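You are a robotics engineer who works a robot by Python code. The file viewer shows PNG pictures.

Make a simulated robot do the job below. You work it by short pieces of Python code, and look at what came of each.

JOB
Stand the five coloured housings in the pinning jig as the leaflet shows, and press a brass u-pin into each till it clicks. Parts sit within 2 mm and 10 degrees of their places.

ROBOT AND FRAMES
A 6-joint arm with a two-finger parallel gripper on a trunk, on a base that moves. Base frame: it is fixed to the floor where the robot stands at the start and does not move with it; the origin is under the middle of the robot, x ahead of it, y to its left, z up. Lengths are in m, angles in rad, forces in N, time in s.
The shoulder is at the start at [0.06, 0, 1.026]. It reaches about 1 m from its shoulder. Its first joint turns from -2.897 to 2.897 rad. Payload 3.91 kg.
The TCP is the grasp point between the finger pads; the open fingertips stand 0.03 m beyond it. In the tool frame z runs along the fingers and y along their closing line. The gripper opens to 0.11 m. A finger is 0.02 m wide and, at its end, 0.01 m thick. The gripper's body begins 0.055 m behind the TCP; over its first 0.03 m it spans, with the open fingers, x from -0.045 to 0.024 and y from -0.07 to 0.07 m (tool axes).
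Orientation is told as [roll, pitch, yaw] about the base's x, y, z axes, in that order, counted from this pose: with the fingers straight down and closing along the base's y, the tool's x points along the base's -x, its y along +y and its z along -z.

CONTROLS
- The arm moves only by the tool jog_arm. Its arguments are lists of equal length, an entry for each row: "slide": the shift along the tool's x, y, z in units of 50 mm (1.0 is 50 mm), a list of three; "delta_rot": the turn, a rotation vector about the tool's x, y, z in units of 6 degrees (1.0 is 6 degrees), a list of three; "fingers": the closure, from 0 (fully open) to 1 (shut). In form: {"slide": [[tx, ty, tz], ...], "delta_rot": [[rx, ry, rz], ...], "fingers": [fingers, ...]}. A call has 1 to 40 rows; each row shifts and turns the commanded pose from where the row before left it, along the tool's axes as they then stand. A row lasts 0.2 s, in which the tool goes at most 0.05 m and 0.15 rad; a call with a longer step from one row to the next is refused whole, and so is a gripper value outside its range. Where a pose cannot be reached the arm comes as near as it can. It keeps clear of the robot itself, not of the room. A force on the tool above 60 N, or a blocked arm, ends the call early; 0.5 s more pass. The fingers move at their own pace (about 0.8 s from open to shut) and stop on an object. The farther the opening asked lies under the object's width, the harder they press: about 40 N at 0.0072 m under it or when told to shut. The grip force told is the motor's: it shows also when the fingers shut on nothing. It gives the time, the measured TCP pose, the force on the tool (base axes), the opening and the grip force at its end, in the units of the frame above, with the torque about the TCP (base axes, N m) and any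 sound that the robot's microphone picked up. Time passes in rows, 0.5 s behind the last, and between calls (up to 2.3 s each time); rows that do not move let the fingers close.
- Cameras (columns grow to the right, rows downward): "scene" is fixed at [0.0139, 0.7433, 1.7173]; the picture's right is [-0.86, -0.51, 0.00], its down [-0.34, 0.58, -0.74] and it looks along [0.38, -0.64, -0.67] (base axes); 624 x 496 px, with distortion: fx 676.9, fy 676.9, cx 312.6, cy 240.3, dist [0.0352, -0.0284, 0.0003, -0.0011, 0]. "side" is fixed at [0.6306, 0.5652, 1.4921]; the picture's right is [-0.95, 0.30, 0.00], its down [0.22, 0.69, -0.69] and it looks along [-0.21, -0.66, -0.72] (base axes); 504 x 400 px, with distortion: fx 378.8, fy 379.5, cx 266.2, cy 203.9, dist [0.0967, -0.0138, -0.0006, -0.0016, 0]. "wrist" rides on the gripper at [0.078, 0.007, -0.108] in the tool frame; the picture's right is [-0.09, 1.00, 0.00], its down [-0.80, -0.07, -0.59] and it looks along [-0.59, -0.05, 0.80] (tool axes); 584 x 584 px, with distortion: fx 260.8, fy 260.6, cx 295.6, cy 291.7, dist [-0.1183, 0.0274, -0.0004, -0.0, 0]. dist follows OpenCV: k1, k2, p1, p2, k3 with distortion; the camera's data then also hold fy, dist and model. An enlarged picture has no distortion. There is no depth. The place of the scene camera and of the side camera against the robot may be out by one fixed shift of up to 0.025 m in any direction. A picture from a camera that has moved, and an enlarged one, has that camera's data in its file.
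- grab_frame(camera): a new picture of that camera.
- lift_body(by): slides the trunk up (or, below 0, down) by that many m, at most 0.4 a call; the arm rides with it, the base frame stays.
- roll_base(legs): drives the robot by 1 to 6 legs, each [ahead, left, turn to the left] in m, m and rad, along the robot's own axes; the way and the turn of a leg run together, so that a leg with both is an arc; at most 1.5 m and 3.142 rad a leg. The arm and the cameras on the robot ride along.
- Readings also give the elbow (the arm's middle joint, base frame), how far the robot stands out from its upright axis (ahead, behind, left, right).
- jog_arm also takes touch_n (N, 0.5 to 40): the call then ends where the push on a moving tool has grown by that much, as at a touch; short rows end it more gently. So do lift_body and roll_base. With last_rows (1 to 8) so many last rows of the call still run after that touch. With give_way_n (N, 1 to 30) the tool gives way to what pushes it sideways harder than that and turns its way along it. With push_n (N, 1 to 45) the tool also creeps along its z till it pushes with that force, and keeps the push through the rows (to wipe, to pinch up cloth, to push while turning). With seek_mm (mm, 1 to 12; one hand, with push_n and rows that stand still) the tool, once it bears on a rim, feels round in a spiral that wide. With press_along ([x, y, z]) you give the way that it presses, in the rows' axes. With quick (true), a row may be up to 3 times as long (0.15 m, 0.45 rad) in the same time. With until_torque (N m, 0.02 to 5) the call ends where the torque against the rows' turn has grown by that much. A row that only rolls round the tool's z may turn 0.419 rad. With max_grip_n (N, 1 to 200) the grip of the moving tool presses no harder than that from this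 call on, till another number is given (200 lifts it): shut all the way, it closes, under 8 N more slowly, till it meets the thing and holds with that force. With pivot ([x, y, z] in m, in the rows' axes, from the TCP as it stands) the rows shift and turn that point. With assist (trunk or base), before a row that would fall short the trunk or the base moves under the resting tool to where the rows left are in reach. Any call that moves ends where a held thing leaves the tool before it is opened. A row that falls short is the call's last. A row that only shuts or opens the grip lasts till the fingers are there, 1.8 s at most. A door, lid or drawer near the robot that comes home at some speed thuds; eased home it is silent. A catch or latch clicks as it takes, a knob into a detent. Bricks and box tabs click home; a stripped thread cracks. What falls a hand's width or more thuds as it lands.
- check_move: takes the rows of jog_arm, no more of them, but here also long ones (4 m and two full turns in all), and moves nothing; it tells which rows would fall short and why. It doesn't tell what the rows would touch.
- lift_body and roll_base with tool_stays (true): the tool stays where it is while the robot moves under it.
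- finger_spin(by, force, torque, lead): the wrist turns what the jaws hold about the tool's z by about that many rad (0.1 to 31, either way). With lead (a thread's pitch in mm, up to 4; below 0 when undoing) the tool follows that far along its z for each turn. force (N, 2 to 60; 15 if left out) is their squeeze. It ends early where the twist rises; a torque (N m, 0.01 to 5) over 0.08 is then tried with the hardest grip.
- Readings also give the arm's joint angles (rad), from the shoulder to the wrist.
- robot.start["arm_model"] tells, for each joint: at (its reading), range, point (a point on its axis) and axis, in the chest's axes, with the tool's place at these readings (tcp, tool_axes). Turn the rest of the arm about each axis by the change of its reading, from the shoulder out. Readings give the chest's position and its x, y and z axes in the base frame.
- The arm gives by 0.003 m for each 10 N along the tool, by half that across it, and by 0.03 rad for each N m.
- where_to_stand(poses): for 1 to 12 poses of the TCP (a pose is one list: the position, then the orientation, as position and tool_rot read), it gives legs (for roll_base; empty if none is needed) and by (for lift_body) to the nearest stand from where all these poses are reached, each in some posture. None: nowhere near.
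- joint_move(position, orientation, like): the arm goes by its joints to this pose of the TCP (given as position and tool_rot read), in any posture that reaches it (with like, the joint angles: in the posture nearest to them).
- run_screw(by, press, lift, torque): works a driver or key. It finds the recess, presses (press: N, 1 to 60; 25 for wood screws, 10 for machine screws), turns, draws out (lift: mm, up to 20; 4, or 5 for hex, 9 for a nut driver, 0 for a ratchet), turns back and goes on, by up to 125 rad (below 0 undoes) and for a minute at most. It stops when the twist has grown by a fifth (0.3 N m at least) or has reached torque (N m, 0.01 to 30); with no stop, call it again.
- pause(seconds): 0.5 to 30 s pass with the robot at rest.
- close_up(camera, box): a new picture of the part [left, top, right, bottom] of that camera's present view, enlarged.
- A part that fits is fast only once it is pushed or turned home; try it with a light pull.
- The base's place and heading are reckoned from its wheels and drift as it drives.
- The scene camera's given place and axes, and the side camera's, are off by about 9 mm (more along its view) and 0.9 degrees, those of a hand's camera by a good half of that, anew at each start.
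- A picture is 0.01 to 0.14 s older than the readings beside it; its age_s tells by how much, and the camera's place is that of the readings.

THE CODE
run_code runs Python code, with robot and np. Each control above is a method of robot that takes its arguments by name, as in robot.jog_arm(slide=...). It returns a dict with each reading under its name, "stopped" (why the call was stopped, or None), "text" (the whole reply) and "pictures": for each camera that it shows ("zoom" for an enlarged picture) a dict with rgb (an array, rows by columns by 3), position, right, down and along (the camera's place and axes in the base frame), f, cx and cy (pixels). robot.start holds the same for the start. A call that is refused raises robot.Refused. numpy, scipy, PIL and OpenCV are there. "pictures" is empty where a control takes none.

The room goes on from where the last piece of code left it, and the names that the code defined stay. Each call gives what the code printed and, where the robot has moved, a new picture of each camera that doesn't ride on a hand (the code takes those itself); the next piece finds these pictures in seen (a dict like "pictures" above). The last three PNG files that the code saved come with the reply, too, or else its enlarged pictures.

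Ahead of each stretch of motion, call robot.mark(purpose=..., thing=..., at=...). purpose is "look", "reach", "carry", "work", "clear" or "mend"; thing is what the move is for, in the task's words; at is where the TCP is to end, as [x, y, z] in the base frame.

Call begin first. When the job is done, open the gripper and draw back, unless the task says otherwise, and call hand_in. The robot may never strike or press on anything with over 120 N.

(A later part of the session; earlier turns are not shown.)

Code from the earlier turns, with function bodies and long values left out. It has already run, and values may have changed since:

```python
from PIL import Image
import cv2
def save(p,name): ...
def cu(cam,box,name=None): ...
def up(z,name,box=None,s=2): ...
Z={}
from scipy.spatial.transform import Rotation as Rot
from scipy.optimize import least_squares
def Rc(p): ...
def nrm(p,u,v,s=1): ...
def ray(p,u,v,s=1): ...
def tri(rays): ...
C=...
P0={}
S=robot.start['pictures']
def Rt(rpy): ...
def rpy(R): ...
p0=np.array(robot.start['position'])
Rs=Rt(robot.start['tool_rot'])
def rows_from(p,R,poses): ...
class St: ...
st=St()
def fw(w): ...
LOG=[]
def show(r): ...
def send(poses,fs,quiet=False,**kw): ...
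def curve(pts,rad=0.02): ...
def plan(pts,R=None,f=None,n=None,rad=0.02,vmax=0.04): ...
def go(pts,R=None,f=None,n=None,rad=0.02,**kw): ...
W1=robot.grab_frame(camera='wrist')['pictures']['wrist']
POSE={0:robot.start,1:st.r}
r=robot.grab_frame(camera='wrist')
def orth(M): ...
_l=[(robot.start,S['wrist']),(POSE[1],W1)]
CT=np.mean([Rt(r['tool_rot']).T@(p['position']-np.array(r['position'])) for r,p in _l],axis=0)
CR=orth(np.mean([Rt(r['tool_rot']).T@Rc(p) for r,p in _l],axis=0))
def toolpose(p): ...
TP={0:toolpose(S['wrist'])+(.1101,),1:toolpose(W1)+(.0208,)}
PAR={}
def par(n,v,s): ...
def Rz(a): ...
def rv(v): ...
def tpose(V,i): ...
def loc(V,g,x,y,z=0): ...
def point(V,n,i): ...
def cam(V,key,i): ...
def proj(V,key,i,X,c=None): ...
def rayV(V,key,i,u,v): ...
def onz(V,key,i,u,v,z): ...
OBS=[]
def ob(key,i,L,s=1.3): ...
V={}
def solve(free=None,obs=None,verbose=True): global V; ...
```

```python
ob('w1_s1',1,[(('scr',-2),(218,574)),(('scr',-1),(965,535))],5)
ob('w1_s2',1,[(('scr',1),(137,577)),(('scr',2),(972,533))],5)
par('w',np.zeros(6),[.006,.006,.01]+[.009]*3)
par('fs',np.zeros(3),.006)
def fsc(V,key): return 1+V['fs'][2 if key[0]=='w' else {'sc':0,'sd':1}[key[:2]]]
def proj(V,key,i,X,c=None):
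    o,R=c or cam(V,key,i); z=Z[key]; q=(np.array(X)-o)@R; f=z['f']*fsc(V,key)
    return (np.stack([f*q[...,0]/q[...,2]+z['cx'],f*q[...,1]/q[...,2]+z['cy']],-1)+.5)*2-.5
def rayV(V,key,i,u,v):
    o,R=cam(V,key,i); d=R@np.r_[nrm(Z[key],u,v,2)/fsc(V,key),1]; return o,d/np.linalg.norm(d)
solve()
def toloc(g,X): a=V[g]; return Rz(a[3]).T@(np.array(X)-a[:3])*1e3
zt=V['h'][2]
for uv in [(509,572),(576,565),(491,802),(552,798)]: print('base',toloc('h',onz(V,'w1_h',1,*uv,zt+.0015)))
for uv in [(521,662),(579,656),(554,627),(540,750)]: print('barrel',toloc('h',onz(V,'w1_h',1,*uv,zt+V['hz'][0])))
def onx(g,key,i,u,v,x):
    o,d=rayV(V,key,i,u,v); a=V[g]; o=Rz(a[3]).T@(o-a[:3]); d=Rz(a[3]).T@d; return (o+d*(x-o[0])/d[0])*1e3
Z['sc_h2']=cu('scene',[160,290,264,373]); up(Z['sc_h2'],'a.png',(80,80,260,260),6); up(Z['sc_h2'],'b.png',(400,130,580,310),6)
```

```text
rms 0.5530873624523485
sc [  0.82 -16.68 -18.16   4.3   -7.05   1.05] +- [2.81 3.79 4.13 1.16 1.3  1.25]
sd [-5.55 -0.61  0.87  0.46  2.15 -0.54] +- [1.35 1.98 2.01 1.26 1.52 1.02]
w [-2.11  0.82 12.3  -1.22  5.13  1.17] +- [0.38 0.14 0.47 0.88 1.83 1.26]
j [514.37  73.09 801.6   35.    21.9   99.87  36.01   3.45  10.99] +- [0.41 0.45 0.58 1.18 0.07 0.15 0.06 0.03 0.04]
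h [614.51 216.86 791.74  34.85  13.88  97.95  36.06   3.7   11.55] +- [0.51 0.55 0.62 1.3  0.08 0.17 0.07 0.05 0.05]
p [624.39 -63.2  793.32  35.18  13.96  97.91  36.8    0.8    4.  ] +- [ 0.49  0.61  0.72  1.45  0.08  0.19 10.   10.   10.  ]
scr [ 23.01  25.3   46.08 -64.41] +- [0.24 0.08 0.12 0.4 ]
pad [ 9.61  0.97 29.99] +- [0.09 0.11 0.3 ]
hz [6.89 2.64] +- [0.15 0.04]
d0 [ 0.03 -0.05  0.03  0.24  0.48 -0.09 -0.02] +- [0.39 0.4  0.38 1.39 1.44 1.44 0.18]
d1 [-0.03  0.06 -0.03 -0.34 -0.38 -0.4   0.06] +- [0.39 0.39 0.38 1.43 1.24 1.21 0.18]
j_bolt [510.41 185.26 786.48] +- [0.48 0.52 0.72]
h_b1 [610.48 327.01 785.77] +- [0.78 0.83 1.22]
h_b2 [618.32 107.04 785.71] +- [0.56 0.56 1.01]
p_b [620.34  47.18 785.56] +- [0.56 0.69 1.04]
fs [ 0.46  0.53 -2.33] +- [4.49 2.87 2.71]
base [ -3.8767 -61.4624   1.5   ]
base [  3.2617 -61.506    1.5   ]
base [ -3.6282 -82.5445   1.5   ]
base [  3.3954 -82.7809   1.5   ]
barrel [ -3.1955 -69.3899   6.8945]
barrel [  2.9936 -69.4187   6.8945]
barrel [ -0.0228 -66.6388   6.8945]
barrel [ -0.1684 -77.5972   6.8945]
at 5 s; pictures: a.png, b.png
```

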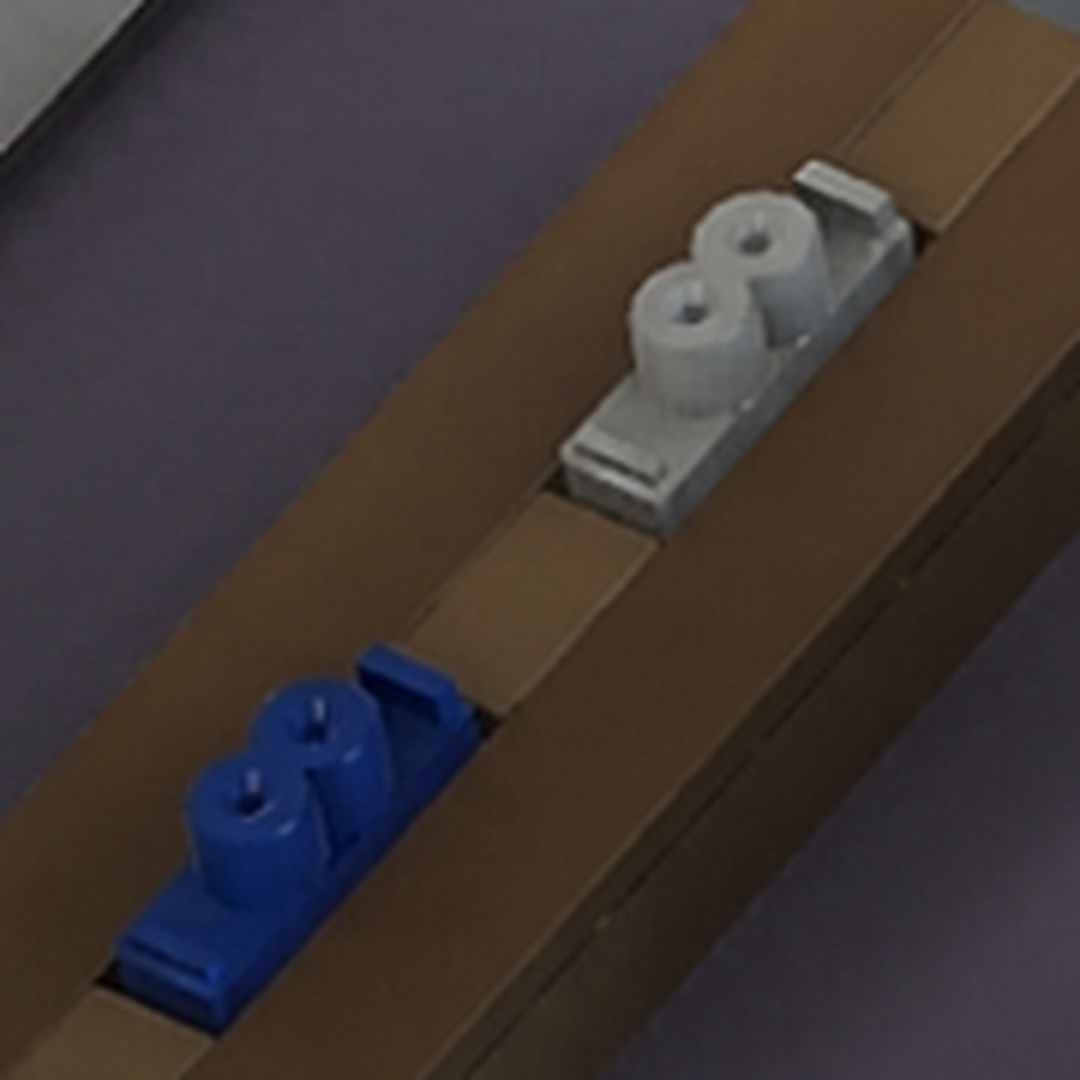

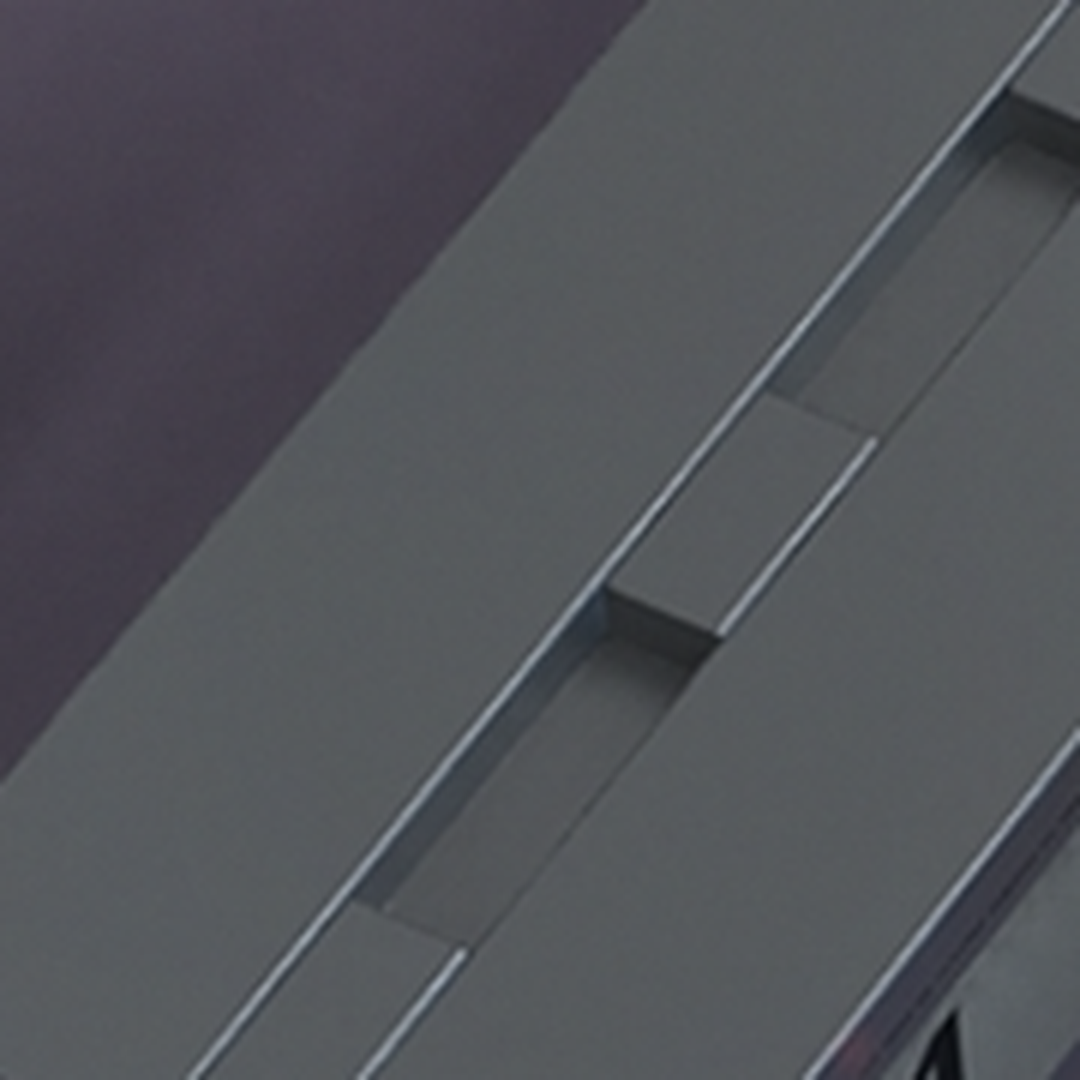

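```python
YAW=-np.pi/2+0.035; Rw=Rt([0,0,YAW]); OFF=0.004
def slot(g,k,z=0): return loc(V,g,0,(3-k)*0.036,z)
def tcp_for(X): return np.array(X)-Rw@np.array([OFF,0,.03])
def snap(i,box=(245,215,342,312)):
    z=cu('wrist',list(box)); Z['w%d'%i]=z; TP[i]=toolpose(z)+(st.r['width'],); POSE[i]=st.r
    par('d%d'%i,np.zeros(7),[.0004]*3+[.0015]*3+[.0002]); V['d%d'%i]=np.zeros(7); return z
g=tcp_for(slot('h',4,.0028)); print(g)
robot.mark(purpose='reach',thing='blue housing',at=g.tolist())
r=go([g+[0,0,.05],g+[0,0,.014]],Rw,fw(.016),rad=.04)
up(snap(2),'a.png')
Z['w2_h']=cu('wrist',[200,10,380,230]); up(Z['w2_h'],'b.png')
Z['w2_j']=cu('wrist',[80,200,240,360]); up(Z['w2_j'],'c.png')
print(TP[2][0],rpy(TP[2][1]),r['chest position'])
```

```text
[0.6159 0.1769 0.8245]
t 7.9 pos [0.6159, 0.1791, 0.8395] rot [-0.001, -0.004, -1.536] F [0.9, -0.1, -0.2] T [0.0, 0.04, -0.03] w 0.016 gf 0.0 stopped None
    {"joints allow a turn about the tool's z of": [1.047, -4.887]}
   cmd [0.6159 0.1769 0.8385] meas-cmd mm [-0.0074  2.2123  0.9605]
[0.6149 0.1785 0.8379] [ 0.001  -0.0049 -1.5372] [0.0028, 0.0009, 1.0263]
at 8 s; pictures: scene, side, a.png, b.png, c.png
```

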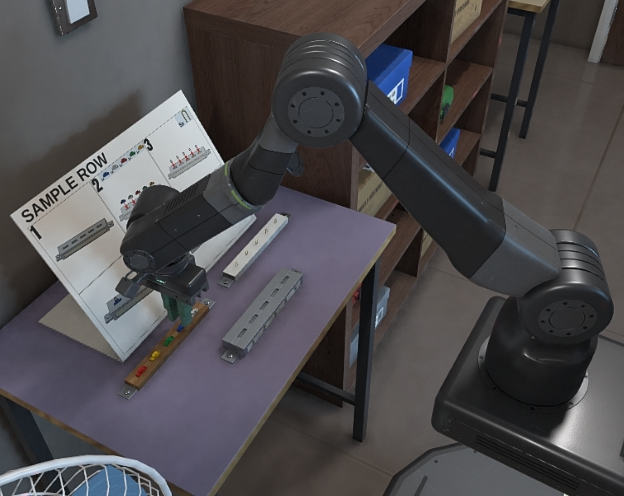

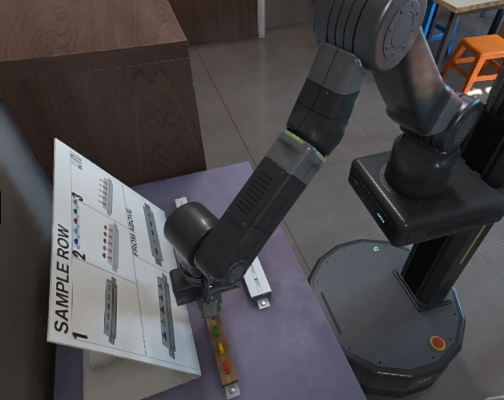

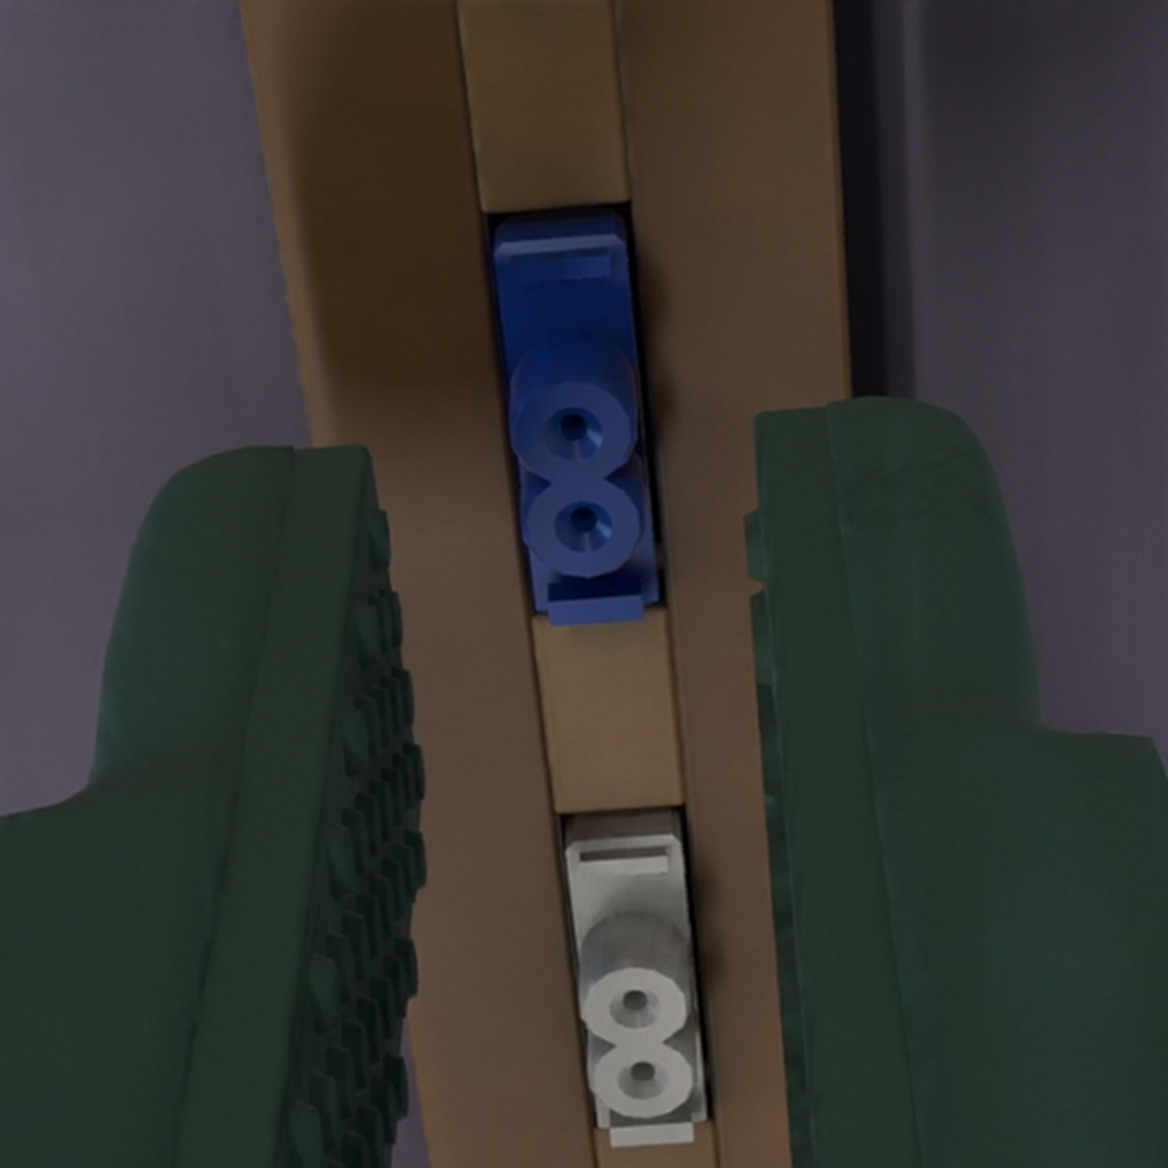

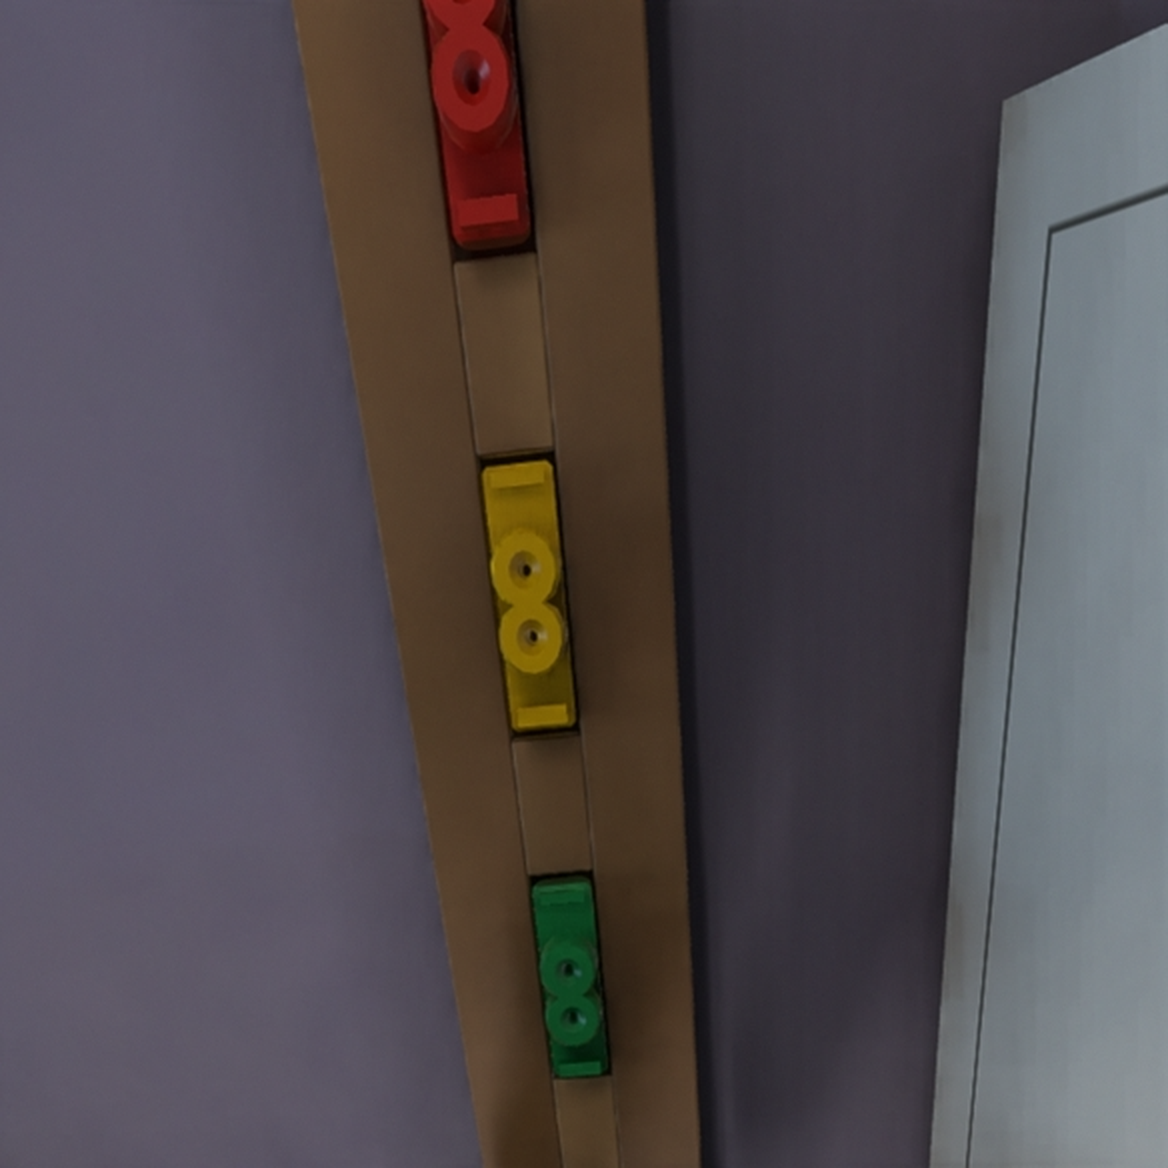

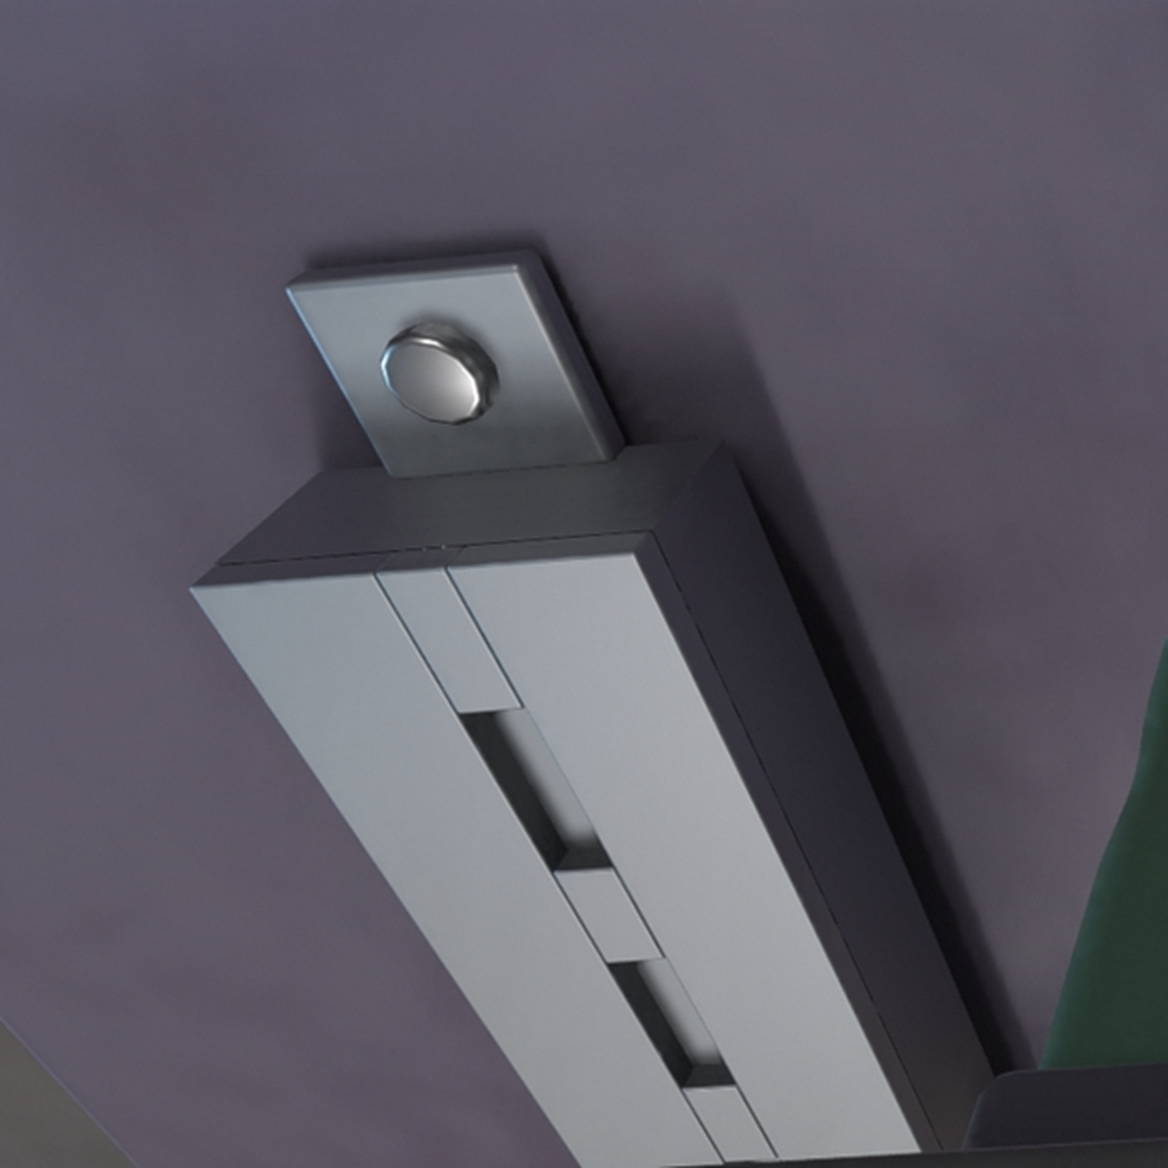

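```python
PS=[.001]*3+[.0015]*3+[.0003]
for i in TP: par('d%d'%i,np.zeros(7),PS)
def snap(i,box=(245,215,342,312)):
    z=cu('wrist',list(box)); Z['w%d'%i]=z; TP[i]=toolpose(z)+(st.r['width'],); POSE[i]=st.r; CMD[i]=st.p.copy()
    par('d%d'%i,np.zeros(7),PS); V['d%d'%i]=np.zeros(7); return z
CMD={0:p0,1:LOG[0][0],2:st.p.copy()}
ob('w2',2,[(('k','h',4,-1,1),(482,213)),(('k','h',4,1,1),(631,202)),(('k','h',4,-1,-1),(531,616)),(('k','h',4,1,-1),(668,606)),(('k','h',5,-1,1),(555,814)),(('k','h',5,1,1),(686,805)),(('hole',4,1),(574,433)),(('hole',4,-1),(584,528)),(('hole',5,1),(635,1008)),(('hole',5,-1),(643,1080))],1.5)
ob('w2',2,[(('pad',1,-1),(368,444)),(('pad',1,1),(754,413))],3)
ob('w2_h',2,[(('k','h',1,-1,-1),(453,263)),(('k','h',1,1,-1),(538,251)),(('k','h',2,-1,1),(477,458)),(('k','h',2,1,1),(556,450)),(('k','h',2,-1,-1),(511,738)),(('k','h',2,1,-1),(582,731)),(('k','h',3,-1,1),(528,876)),(('k','h',3,1,1),(595,871)),(('hole',2,1),(525,567)),(('hole',2,-1),(533,637)),(('hole',3,1),(568,971)),(('hole',3,-1),(573,1020)),(('hole',1,-1),(471,74))])
ob('w2_j',2,[(('c','j',-1,1),(190,588)),(('c','j',1,1),(636,552)),(('e','j',-1,1),(374,573)),(('e','j',1,1),(444,567)),(('k','j',1,-1,1),(459,714)),(('k','j',1,1,1),(523,708)),(('k','j',1,-1,-1),(554,872)),(('k','j',1,1,-1),(613,868)),(('k','j',2,-1,1),(608,963)),(('k','j',2,1,1),(665,958)),(('k','j',2,-1,-1),(682,1089)),(('k','j',2,1,-1),(737,1086)),(('f','j_bolt'),(433,381))])
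solve()
for i in TP: p,R,w=tpose(V,i); print(i,p,rpy(R),CMD[i],POSE[i]['position'])
Z['sc_g2']=cu('scene',[125,268,229,351]); up(Z['sc_g2'],'a.png')
Z['sd_g2']=cu('side',[170,275,254,341]); up(Z['sd_g2'],'b.png')
print(onx('j','w2_j',2,654,531,.0219),onx('j','w2_j',2,636,552,.0219))
```

```text
rms 0.605637541320786
sc [  1.94 -19.15 -20.52   4.32  -6.84   1.13] +- [2.82 3.83 4.13 1.14 1.3  1.38]
sd [-5.87 -2.04 -0.36  0.64  2.5  -0.63] +- [1.47 2.14 2.16 1.25 1.46 1.33]
w [-2.35  0.79 12.47 -1.23  5.84  0.7 ] +- [0.37 0.14 0.47 0.83 1.5  1.27]
j [514.02  72.74 801.45  35.17  21.9   99.8   35.98   3.42  10.98] +- [0.62 0.67 0.77 1.39 0.07 0.2  0.08 0.03 0.04]
h [614.12 216.34 791.57  35.17  13.87  97.83  36.     3.7   11.48] +- [0.72 0.77 0.79 1.38 0.08 0.22 0.08 0.02 0.03]
p [623.99 -63.45 793.16  35.27  13.95  97.83  36.8    0.8    4.  ] +- [ 0.69  0.78  0.87  1.65  0.08  0.24 10.   10.   10.  ]
scr [ 22.87  25.28  46.04 -64.28] +- [0.23 0.09 0.13 0.41]
pad [ 9.6   0.9  29.99] +- [0.09 0.12 0.3 ]
hz [6.86 2.63] +- [0.08 0.03]
d0 [-0.09 -0.1  -0.17  0.19  0.38 -0.09 -0.01] +- [0.85 0.94 0.78 1.39 1.44 1.44 0.25]
d1 [-0.38 -0.31 -0.23 -0.92 -0.09 -0.96  0.16] +- [0.62 0.66 0.62 1.23 1.16 1.02 0.22]
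j_bolt [510.12 184.79 786.43] +- [0.68 0.74 0.81]
h_b1 [610.06 326.37 785.59] +- [0.96 1.03 1.33]
h_b2 [617.91 106.67 785.56] +- [0.74 0.75 1.13]
p_b [619.95  46.84 785.39] +- [0.74 0.84 1.15]
fs [-1.55 -0.54 -3.42] +- [4.39 2.85 2.46]
d2 [ 0.48  0.46  0.44  0.7   0.02  1.06 -0.08] +- [0.7  0.73 0.67 1.24 1.22 1.03 0.22]
  out ('w2_h', 2, ('k', 'h', 2, 1, 1)) [-0.1849 -3.2535]
0 [ 0.2549 -0.4052  1.0431] [ 0.0018 -0.0007 -0.0006] [ 0.2551 -0.4041  1.0443] [0.2551, -0.4041, 1.0443]
1 [0.5509 0.0759 0.9041] [ 0.0014 -0.0039 -1.5364] [0.55  0.075 0.905] [0.5503, 0.0762, 0.9033]
2 [0.6154 0.1789 0.8383] [ 0.001  -0.0042 -1.5361] [0.6159 0.1769 0.8385] [0.6159, 0.1791, 0.8395]
[21.9    99.624  -4.1422] [21.9    99.7454 -0.1995]
at 8 s; pictures: a.png, b.png
```

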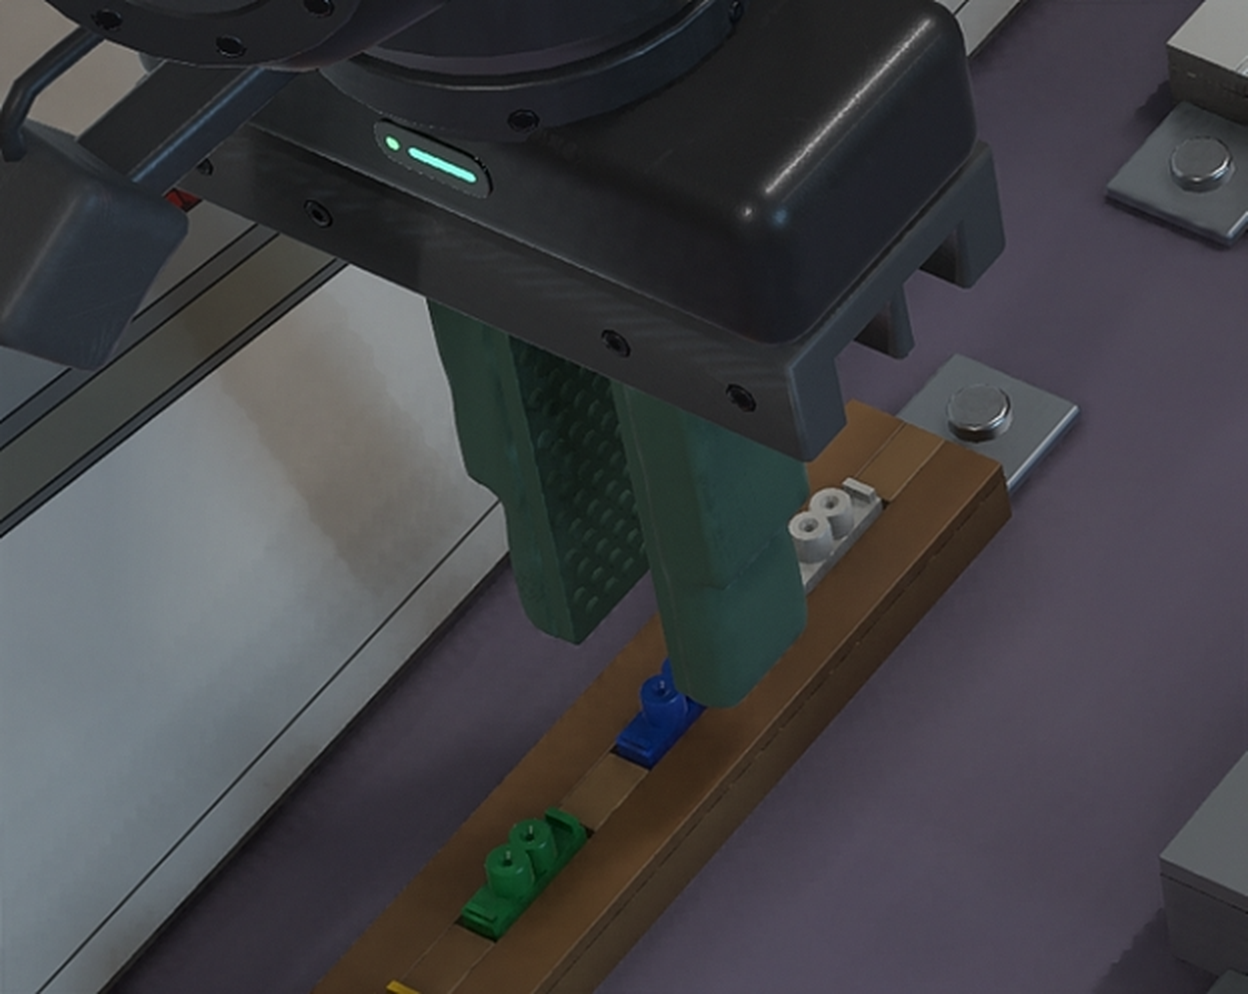

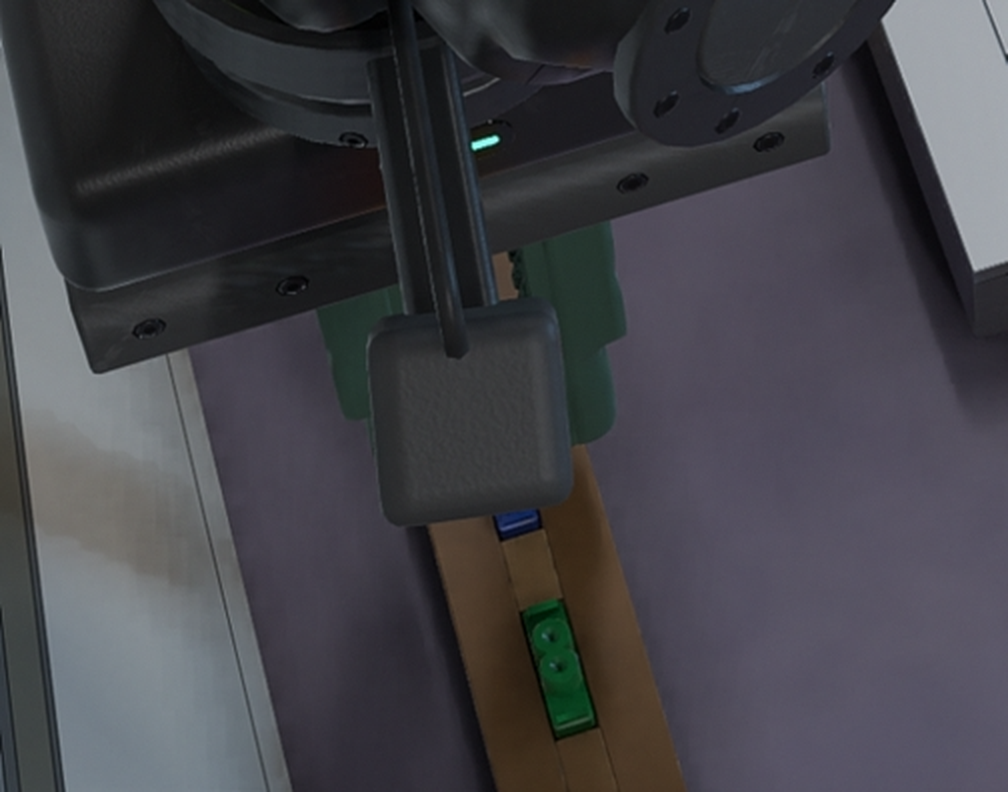

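```python
ob('sc_g2',2,[(('pad',1,1),(577,645)),(('scr',1),(318,213)),(('scr',-1),(615,343)),(('scr',-2),(740,397))])
ob('sd_g2',2,[(('scr',2),(149,328)),(('scr',1),(292,285)),(('scr',-1),(633,182)),(('scr',-2),(768,141))])
par('j',[.514,.073,.8015,.035,.022,.1,.036,.0035,.011],[.1]*4+[.001,.0002,.00003,.001,.001])
par('h',[.614,.216,.7916,.035,.014,.098,.036,.0037,.0115],[.1]*4+[.001,.0002,.00003,.001,.001])
par('p',[.624,-.063,.793,.035,.014,.098,.036,.0008,.004],[.1]*4+[.001,.0002,.00003,.001,.001])
solve()
from scipy.ndimage import map_coordinates, gaussian_filter, gaussian_filter1d
def samples(step=.0012):
    P=[];D=[];G=[]
    def seg(g,a,b,m=.0008):
        A=loc(V,g,*a);B=loc(V,g,*b);L=np.linalg.norm(B-A);d=(B-A)/L
        stp=step*(3 if L>.05 else (.5 if L<.01 else 1))
        for s in np.linspace(m,L-m,max(2,int(L/stp))): P.append(A+d*s);D.append(d);G.append(g)
    for g in 'jhp':
        a=V[g]
        for s in (1,-1): seg(g,(s*a[4],-a[5]),(s*a[4],a[5])); seg(g,(-a[4],s*a[5]),(a[4],s*a[5]))
        if g=='p': continue
        for k in range(1,6):
            y=(3-k)*a[6]
            for s in (1,-1):
                if s==1 or (g,k) not in FULL: seg(g,(-a[7],y+s*a[8]),(a[7],y+s*a[8]))
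                if (g,k) not in FULL: seg(g,(s*a[7],y-a[8]),(s*a[7],y+a[8]))
    return np.array(P),np.array(D),np.array(G)
FULL={('h',k) for k in range(1,6)}
def hidden(i,P,held):
    p,R,w=tpose(V,i); o=CT+V['w'][:3]; Q=(P-p)@R; d=Q-o; m=np.zeros(len(P),bool); e=.002
    B=[((-.05,-.08,-.2),(.026,.08,-.052))]
    for s in (1,-1):
        for (t,z1) in ((.011,.03),(.02,.008)):
            ys=sorted([s*(w/2-e),s*(w/2+t+e)]); B.append(((-.011-e,ys[0],-.06),(.011+e,ys[1],z1+e)))
    if held=='h': B.append(((OFF-.013,-.005,.02),(OFF+.013,.005,.037)))
    if held=='p': B.append(((OFF-.006,-.002,.02),(OFF+.006,.002,.045)))
    for lo,hi in B:
        t1=(np.array(lo)-o)/d; t2=(np.array(hi)-o)/d
        m|=np.minimum(t1,t2).max(1)<np.maximum(t1,t2).min(1)
    return m
def locate(i,keys,held=None,verbose=True,rng=.003):
    V['d%d'%i]=np.zeros(7); P,D,G=samples(); ok=~hidden(i,P,held); P=P[ok];D=D[ok]
    ts=np.arange(-50,50.01,.25); PR=[];J=[];Wt=[];UV=[];NN=[];KK=[]
    for key in keys:
        pr=lambda X,U=V:(proj(U,key,i,X)+.5)/2-.5
        o,R=cam(V,key,i); uv=pr(P); m=(uv>6).all(1)&(uv<577).all(1)&((P-o)@R[:,2]>.02)
        if m.sum()==0: continue
        uv=uv[m]; t=pr(P[m]+D[m]*1e-4)-uv; t/=np.linalg.norm(t,axis=1)[:,None]; n=np.c_[-t[:,1],t[:,0]]
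        im=np.log(Z[key]['rgb'].astype(float)+25); g2=0
        for c in range(3):
            s=sum(map_coordinates(gaussian_filter(im[...,c],.6),[uv[:,1,None]+n[:,1,None]*ts+t[:,1,None]*a,uv[:,0,None]+n[:,0,None]*ts+t[:,0,None]*a],order=1,mode='nearest') for a in (-1.5,0,1.5))/3
            g2=g2+gaussian_filter1d(s,2.5,axis=1,order=1)**2
        PR.append(np.sqrt(g2)*4); j=[]
        for k in range(6):
            U=dict(V); d=np.zeros(7); d[k]=1e-5; U['d%d'%i]=d; j.append(((pr(P[m],U)-uv)*n).sum(1)/1e-5)
        J.append(np.array(j).T); UV.append(uv); NN.append(n); KK+=[key]*m.sum()
    PR=np.vstack(PR);J=np.vstack(J); N=len(PR); ar=np.arange(N)
    sc=gaussian_filter1d(np.minimum(PR,.12),3,axis=1)
    gr=np.arange(-rng,rng+1e-6,.0002); GG=np.array(np.meshgrid(gr,gr,gr)).reshape(3,-1).T
    best=[sc[ar,np.clip(np.rint((c@J[:,:3].T+50)*4).astype(int),0,400)].sum(1) for c in np.array_split(GG,20)]
    d=np.r_[GG[np.concatenate(best).argmax()],0,0,0]; Lm=np.diag(1/np.array([.003]*3+[.001]*3)**2)
    for win in (3,2,1.5,1.5):
        pred=J@d; M=np.where(abs(ts-pred[:,None])<=win,PR,0); k=M.argmax(1); y=ts[k]; good=(M.max(1)>.03)&(abs(y-pred)<win-.2)
        for _ in range(5):
            e=y-J@d; w=good/(1+(e/.5)**2)/1.0**2; d=np.linalg.solve(J.T@(J*w[:,None])+Lm,J.T@(w*y))
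    V['d%d'%i]=np.r_[d,0]; p,R,_=tpose(V,i)
    if verbose: print('loc',i,'n',good.sum(),'/',N,'rms px %.2f'%np.sqrt(np.mean(e[good]**2)),'TCP',np.round(p*1e3,2),'rpy',np.round((rpy(R)-[0,0,YAW])*1e3,1),'true-cmd',np.round((p-CMD[i])*1e3,2))
    return p,R
def overlay(key,i,extra=(),s=2,box=None):
    im=np.array(Image.fromarray(Z[key]['rgb']).resize((Z[key]['rgb'].shape[1]*2,Z[key]['rgb'].shape[0]*2),Image.LANCZOS))
    P,D,G=samples()
    for u in proj(V,key,i,P):
        if abs(u).max()<3000: cv2.circle(im,tuple(np.rint(u*16).astype(int)),16,(255,255,0),-1,cv2.LINE_AA,4)
    for X in extra: cv2.circle(im,tuple(np.rint(proj(V,key,i,X)*16).astype(int)),20,(255,0,255),-1,cv2.LINE_AA,4)
    if box: im=im[box[1]:box[3],box[0]:box[2]]
    return im
p,R,_=tpose(V,2); print('BA',p*1e3,(rpy(R)-[0,0,YAW])*1e3); d2=V['d2'].copy()
locate(2,['w2','w2_h','w2_j']); locate(2,['w2','w2_h']); locate(2,['w2']); V['d2']=d2
p,R,_=tpose(V,1); print('BA',p*1e3,(rpy(R)-[0,0,YAW])*1e3); d1=V['d1'].copy()
locate(1,['w1_j','w1_h','w1_f']); V['d1']=d1
```

```text
rms 0.6131139097612589
sc [  1.4  -18.79 -20.82   3.95  -7.17   1.27] +- [2.35 3.04 3.29 1.02 1.21 1.3 ]
sd [-6.27 -1.   -0.03 -0.06  1.69 -0.48] +- [1.27 1.61 1.79 1.1  1.24 1.23]
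w [-2.32  0.72 12.48 -1.65  5.66  0.62] +- [0.29 0.13 0.39 0.79 1.43 1.14]
j [514.06  72.58 801.22  35.38  21.9   99.86  36.     3.42  10.99] +- [0.62 0.66 0.71 1.31 0.06 0.07 0.02 0.03 0.03]
h [614.18 216.29 791.35  35.28  13.88  97.91  36.02   3.71  11.49] +- [0.68 0.68 0.72 1.32 0.08 0.09 0.02 0.02 0.02]
p [624.09 -63.67 793.02  35.62  13.96  97.93  36.     0.8    4.  ] +- [0.63 0.74 0.81 1.56 0.08 0.13 0.03 1.   1.  ]
scr [ 22.97  25.26  45.96 -64.3 ] +- [0.21 0.06 0.09 0.36]
pad [ 9.59  0.9  29.99] +- [0.08 0.11 0.3 ]
hz [6.85 2.63] +- [0.08 0.03]
d0 [-0.15 -0.15 -0.11  0.04  0.47 -0.17 -0.06] +- [0.77 0.82 0.71 1.38 1.43 1.44 0.24]
d1 [-0.43 -0.32 -0.26 -0.78 -0.75 -0.86  0.16] +- [0.61 0.64 0.61 1.13 1.03 1.   0.21]
j_bolt [510.14 184.68 786.18] +- [0.67 0.68 0.74]
h_b1 [610.13 326.32 785.23] +- [0.92 0.87 1.28]
h_b2 [617.99 106.53 785.33] +- [0.7  0.73 1.08]
p_b [620.01  46.68 785.21] +- [0.7  0.83 1.1 ]
fs [-1.53  0.34 -2.35] +- [4.   2.54 2.24]
d2 [ 0.59  0.52  0.42  0.5   0.61  1.08 -0.03] +- [0.66 0.67 0.63 1.11 1.04 1.   0.22]
BA [615.536  178.9736 838.2993] [ 0.3712 -4.4192 -0.2983]
loc 2 n 246 / 273 rms px 0.37 TCP [615.53 178.9  838.14] rpy [ 0.7 -5.5  0.1] true-cmd [-0.38  2.01 -0.4 ]
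loc 2 n 95 / 110 rms px 0.40 TCP [615.38 178.95 838.28] rpy [ 1.  -5.3 -1.4] true-cmd [-0.53  2.06 -0.25]
loc 2 n 29 / 34 rms px 0.14 TCP [615.63 179.   838.4 ] rpy [ 1.  -4.9 -1.4] true-cmd [-0.28  2.11 -0.14]
BA [550.8841  75.8479 904.0645] [ 2.0706 -3.7325 -0.5224]
loc 1 n 391 / 398 rms px 0.52 TCP [551.06  75.8  903.97] rpy [ 1.3 -3.6 -0.4] true-cmd [ 1.06  0.8  -1.03]
at 8 s; pictures: none, as the robot has not moved
```

```python
st.i=2
def look(held=None,verbose=True):
    st.i+=1; i=st.i; snap(i); keys=['w%d'%i]
    for nm,b in (('u',[215,50,375,215]),('l',[70,170,240,360]),('r',[350,120,560,350])):
        Z['w%d%s'%(i,nm)]=cu('wrist',b); keys.append('w%d%s'%(i,nm))
    st.tp,st.tR=locate(i,keys,held,verbose); st.off=st.tp-st.p; return i
st.tp,st.tR,_=tpose(V,2); st.off=st.tp-st.p
Rcmd=rv([0,0,0])@Rw@st.tR.T@st.R; print(rpy(Rcmd))
g=tcp_for(slot('h',4,.0030)); print(g*1e3)
r=go([g-st.off+[0,0,.006],g-st.off],Rcmd,n=5,rad=.004)
i=look(); print('err',(st.tp-g)*1e3)
Image.fromarray(overlay('w%d'%i,i,box=(250,150,900,900))).save('a.png')
```

```text
[-0.0004  0.0044 -1.5355]
[615.5916 176.3179 824.3467]
t 9.1 pos [0.6159, 0.1738, 0.8241] rot [-0.004, 0.003, -1.536] F [0.8, -0.5, 0.5] T [0.04, -0.04, -0.01] w 0.016 gf 0.1 stopped None
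    {"joints allow a turn about the tool's z of": [1.047, -4.887]}
   cmd [0.616  0.1742 0.8246] meas-cmd mm [-0.063  -0.432  -0.4869]
loc 3 n 197 / 215 rms px 0.38 TCP [617.17 175.11 823.41] rpy [-3.5  2.5 -0. ] true-cmd [ 1.2   0.88 -1.18]
err [ 1.5748 -1.2065 -0.9377]
at 9 s; pictures: scene, side, a.png
```

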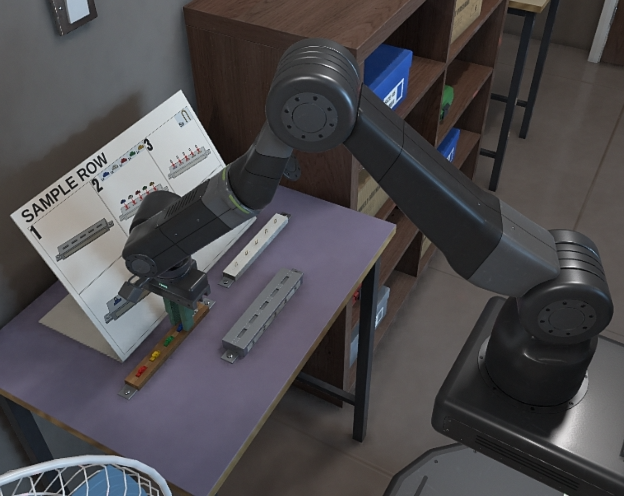

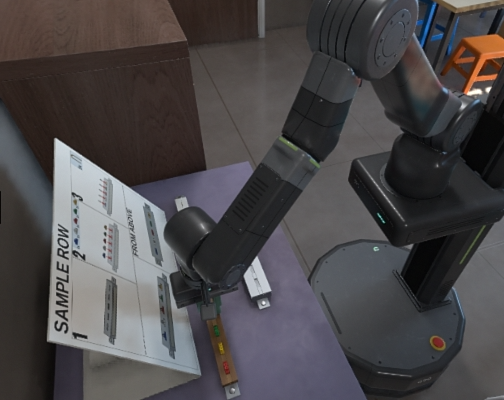

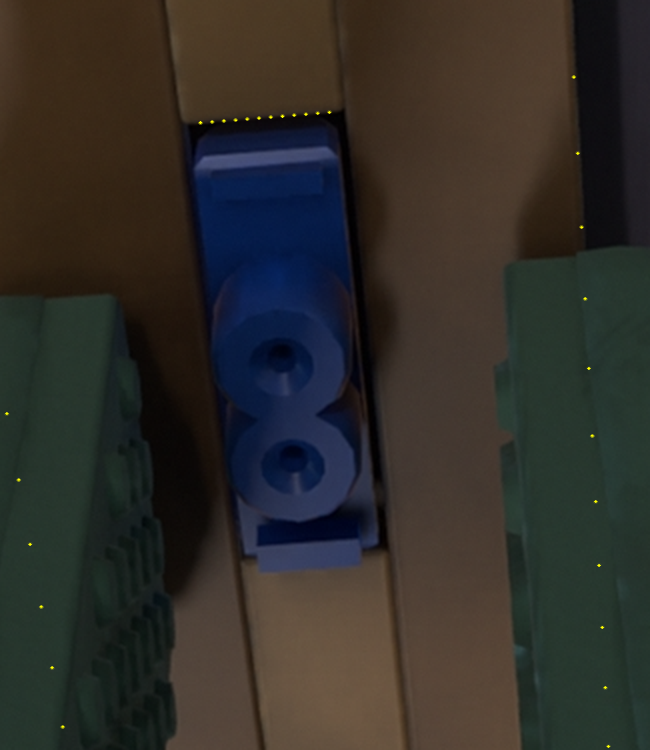

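```python
AM=robot.start['arm_model']; JI=[0,1,3,4,5,6]
CH0=np.array(robot.start['chest position']); CHR0=orth(np.array(robot.start['chest axes']).T)
def fk(q,ch=None,chR=None):
    ch=CH0 if ch is None else ch; chR=CHR0 if chR is None else chR
    R=np.eye(3); t=np.zeros(3)
    for j,a in zip(JI,q):
        ax=np.array(AM['axis'][j]); Q=rv(ax/np.linalg.norm(ax)*(a-AM['at'][j])); c=np.array(AM['point'][j]); t=t+R@(c-Q@c); R=R@Q
    return ch+chR@(R@np.array(AM['tcp'])+t), chR@R@orth(np.array(AM['tool_axes']).T)
def lg(R): return Rot.from_matrix(R).as_rotvec()
def jac(q):
    p,R=fk(q); J=[]
    for k in range(6):
        d=np.zeros(6); d[k]=1e-6; p2,R2=fk(q+d); J.append(np.r_[p2-p,lg(R2@R.T)]/1e-6)
    return np.array(J).T
def ik(p,R,q0,ch=None,chR=None):
    q=np.array(q0,float)
    for _ in range(12):
        a,A=fk(q,ch,chR); e=np.r_[p-a,lg(R@A.T)]
        if np.linalg.norm(e)<1e-8: break
        q+=np.linalg.solve(jac(q),e)
    return q
def qr(r): return np.array(r['joint angles'])[JI]
CMDR={0:Rs,1:Rt([0,0,-np.pi/2+.034]),2:Rw,3:Rcmd}
for i in range(4):
    r=POSE[i]; q=qr(r); ch=np.array(r['chest position']); chR=orth(np.array(r['chest axes']).T); p,R,_=tpose(V,i)
    qc=ik(CMD[i],CMDR[i],q); qc2=ik(CMD[i],CMDR[i],q,ch,chR); qt=ik(p,R,q,ch,chR)
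    print(i,'q',q,'chest',ch,lg(chR)*1e3,'\n   qc',qc,'\n   read-qc',np.round((q-qc)*1e3,1),'read-qc2',np.round((q-qc2)*1e3,1),'\n   true-qc',np.round((qt-qc)*1e3,1),'true-read',np.round((qt-q)*1e3,1), 'fk(read)-true',np.round((fk(q,ch,chR)[0]-p)*1e3,2))
```

```text
0 q [ 0.972  0.426  1.552  0.     1.164 -0.972] chest [ 0.0003 -0.0012  1.0257] [ 1.2  0.2 -0. ] 
   qc [ 0.9761  0.4291  1.5481  0.0011  1.1661 -0.9766] 
   read-qc [-4.1 -3.1  3.9 -1.1 -2.1  4.6] read-qc2 [-4.1 -3.1  3.9 -1.1 -2.1  4.6] 
   true-qc [ 2.   3.1 -0.9  0.4 -2.8 -1.4] true-read [ 6.1  6.2 -4.7  1.5 -0.7 -6. ] fk(read)-true [1.05 2.76 1.37]
1 q [-0.284  0.726  1.546 -0.003  0.866  1.824] chest [0.0025 0.0004 1.0263] [-0.4  1.2 -0. ] 
   qc [-0.2835  0.7269  1.5446 -0.0001  0.8701  1.8203] 
   read-qc [-0.5 -0.9  1.4 -2.9 -4.1  3.7] read-qc2 [-2.6  3.3 -6.4 -4.5  0.9  6.9] 
   true-qc [-0.8 -1.3  7.1 -3.8 -8.2  2.8] true-read [-0.3 -0.4  5.7 -0.9 -4.1 -1. ] fk(read)-true [1.68 0.51 1.12]
2 q [-0.424  0.976  1.269 -0.005  0.895  1.963] chest [0.0028 0.0009 1.0263] [-0.9  1.6 -0. ] 
   qc [-0.4198  0.9798  1.2636 -0.0001  0.8983  1.9556] 
   read-qc [-4.2 -3.8  5.4 -4.9 -3.3  7.4] read-qc2 [-5.8  2.2 -5.6 -6.6  3.8 10.1] 
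   true-qc [-3.5 -4.7 10.2 -3.7 -6.2  6.1] true-read [ 0.7 -1.   4.8  1.2 -3.  -1.3] fk(read)-true [1.33 0.86 0.69]
3 q [-0.414  1.004  1.265  0.007  0.874  1.946] chest [0.0029 0.0008 1.0263] [-0.8  1.7  0. ] 
   qc [-0.4141  1.0019  1.2671  0.0054  0.8714  1.946 ] 
   read-qc [ 0.1  2.1 -2.1  1.6  2.6 -0. ] read-qc2 [ -1.3   8.1 -13.2  -0.1   9.9   2.5] 
   true-qc [ 0.6 -0.6  3.4  0.8 -1.4 -0.8] true-read [ 0.5 -2.7  5.6 -0.8 -4.  -0.8] fk(read)-true [ 0.98  0.9  -0.28]
at 9 s; pictures: none, as the robot has not moved
```

```python
def nudge(d,n=2,R=None,f=None,**kw): return go([st.p+np.array(d)],R,f,n=n,**kw)
def diag(i):
    r=POSE[i]; q=qr(r); CMDR[i]=st.R; qc=ik(CMD[i],CMDR[i],q); p,R,_=tpose(V,i); qt=ik(p,R,q)
    print('   qc',qc,'read-qc',np.round((q-qc)*1e3,1),'true-qc',np.round((qt-qc)*1e3,1))
diag(3)
r=nudge(g-st.tp,f=fw(.0125))
i=look(); print('err',(st.tp-g)*1e3); diag(i)
```

```text
qc [-0.4141  1.0019  1.2671  0.0054  0.8714  1.946 ] read-qc [ 0.1  2.1 -2.1  1.6  2.6 -0. ] true-qc [-0.8  5.4 -7.7 -0.9  6.   1.7]
t 10.1 pos [0.6162, 0.1754, 0.8253] rot [-0.006, 0.003, -1.536] F [-0.6, -0.3, 0.3] T [0.0, 0.01, 0.02] w 0.0132 gf 0.1 stopped None
    {"joints allow a turn about the tool's z of": [1.047, -4.887]}
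   cmd [0.6144 0.1754 0.8255] meas-cmd mm [ 1.8118 -0.0385 -0.2246]
loc 4 n 208 / 227 rms px 0.44 TCP [615.29 176.87 824.56] rpy [-5.8  2.5 -0.1] true-cmd [ 0.9   1.43 -0.96]
err [-0.3054  0.5502  0.2135]
   qc [-0.4171  0.9985  1.2713  0.0054  0.8706  1.949 ] read-qc [ 0.1 -0.5 -2.3  1.6  5.4  1. ] true-qc [-1.5  5.5 -9.1  0.3  9.4  1.8]
at 10 s; pictures: scene, side, 053_zoom.png, 054_zoom.png, 055_zoom.png
```

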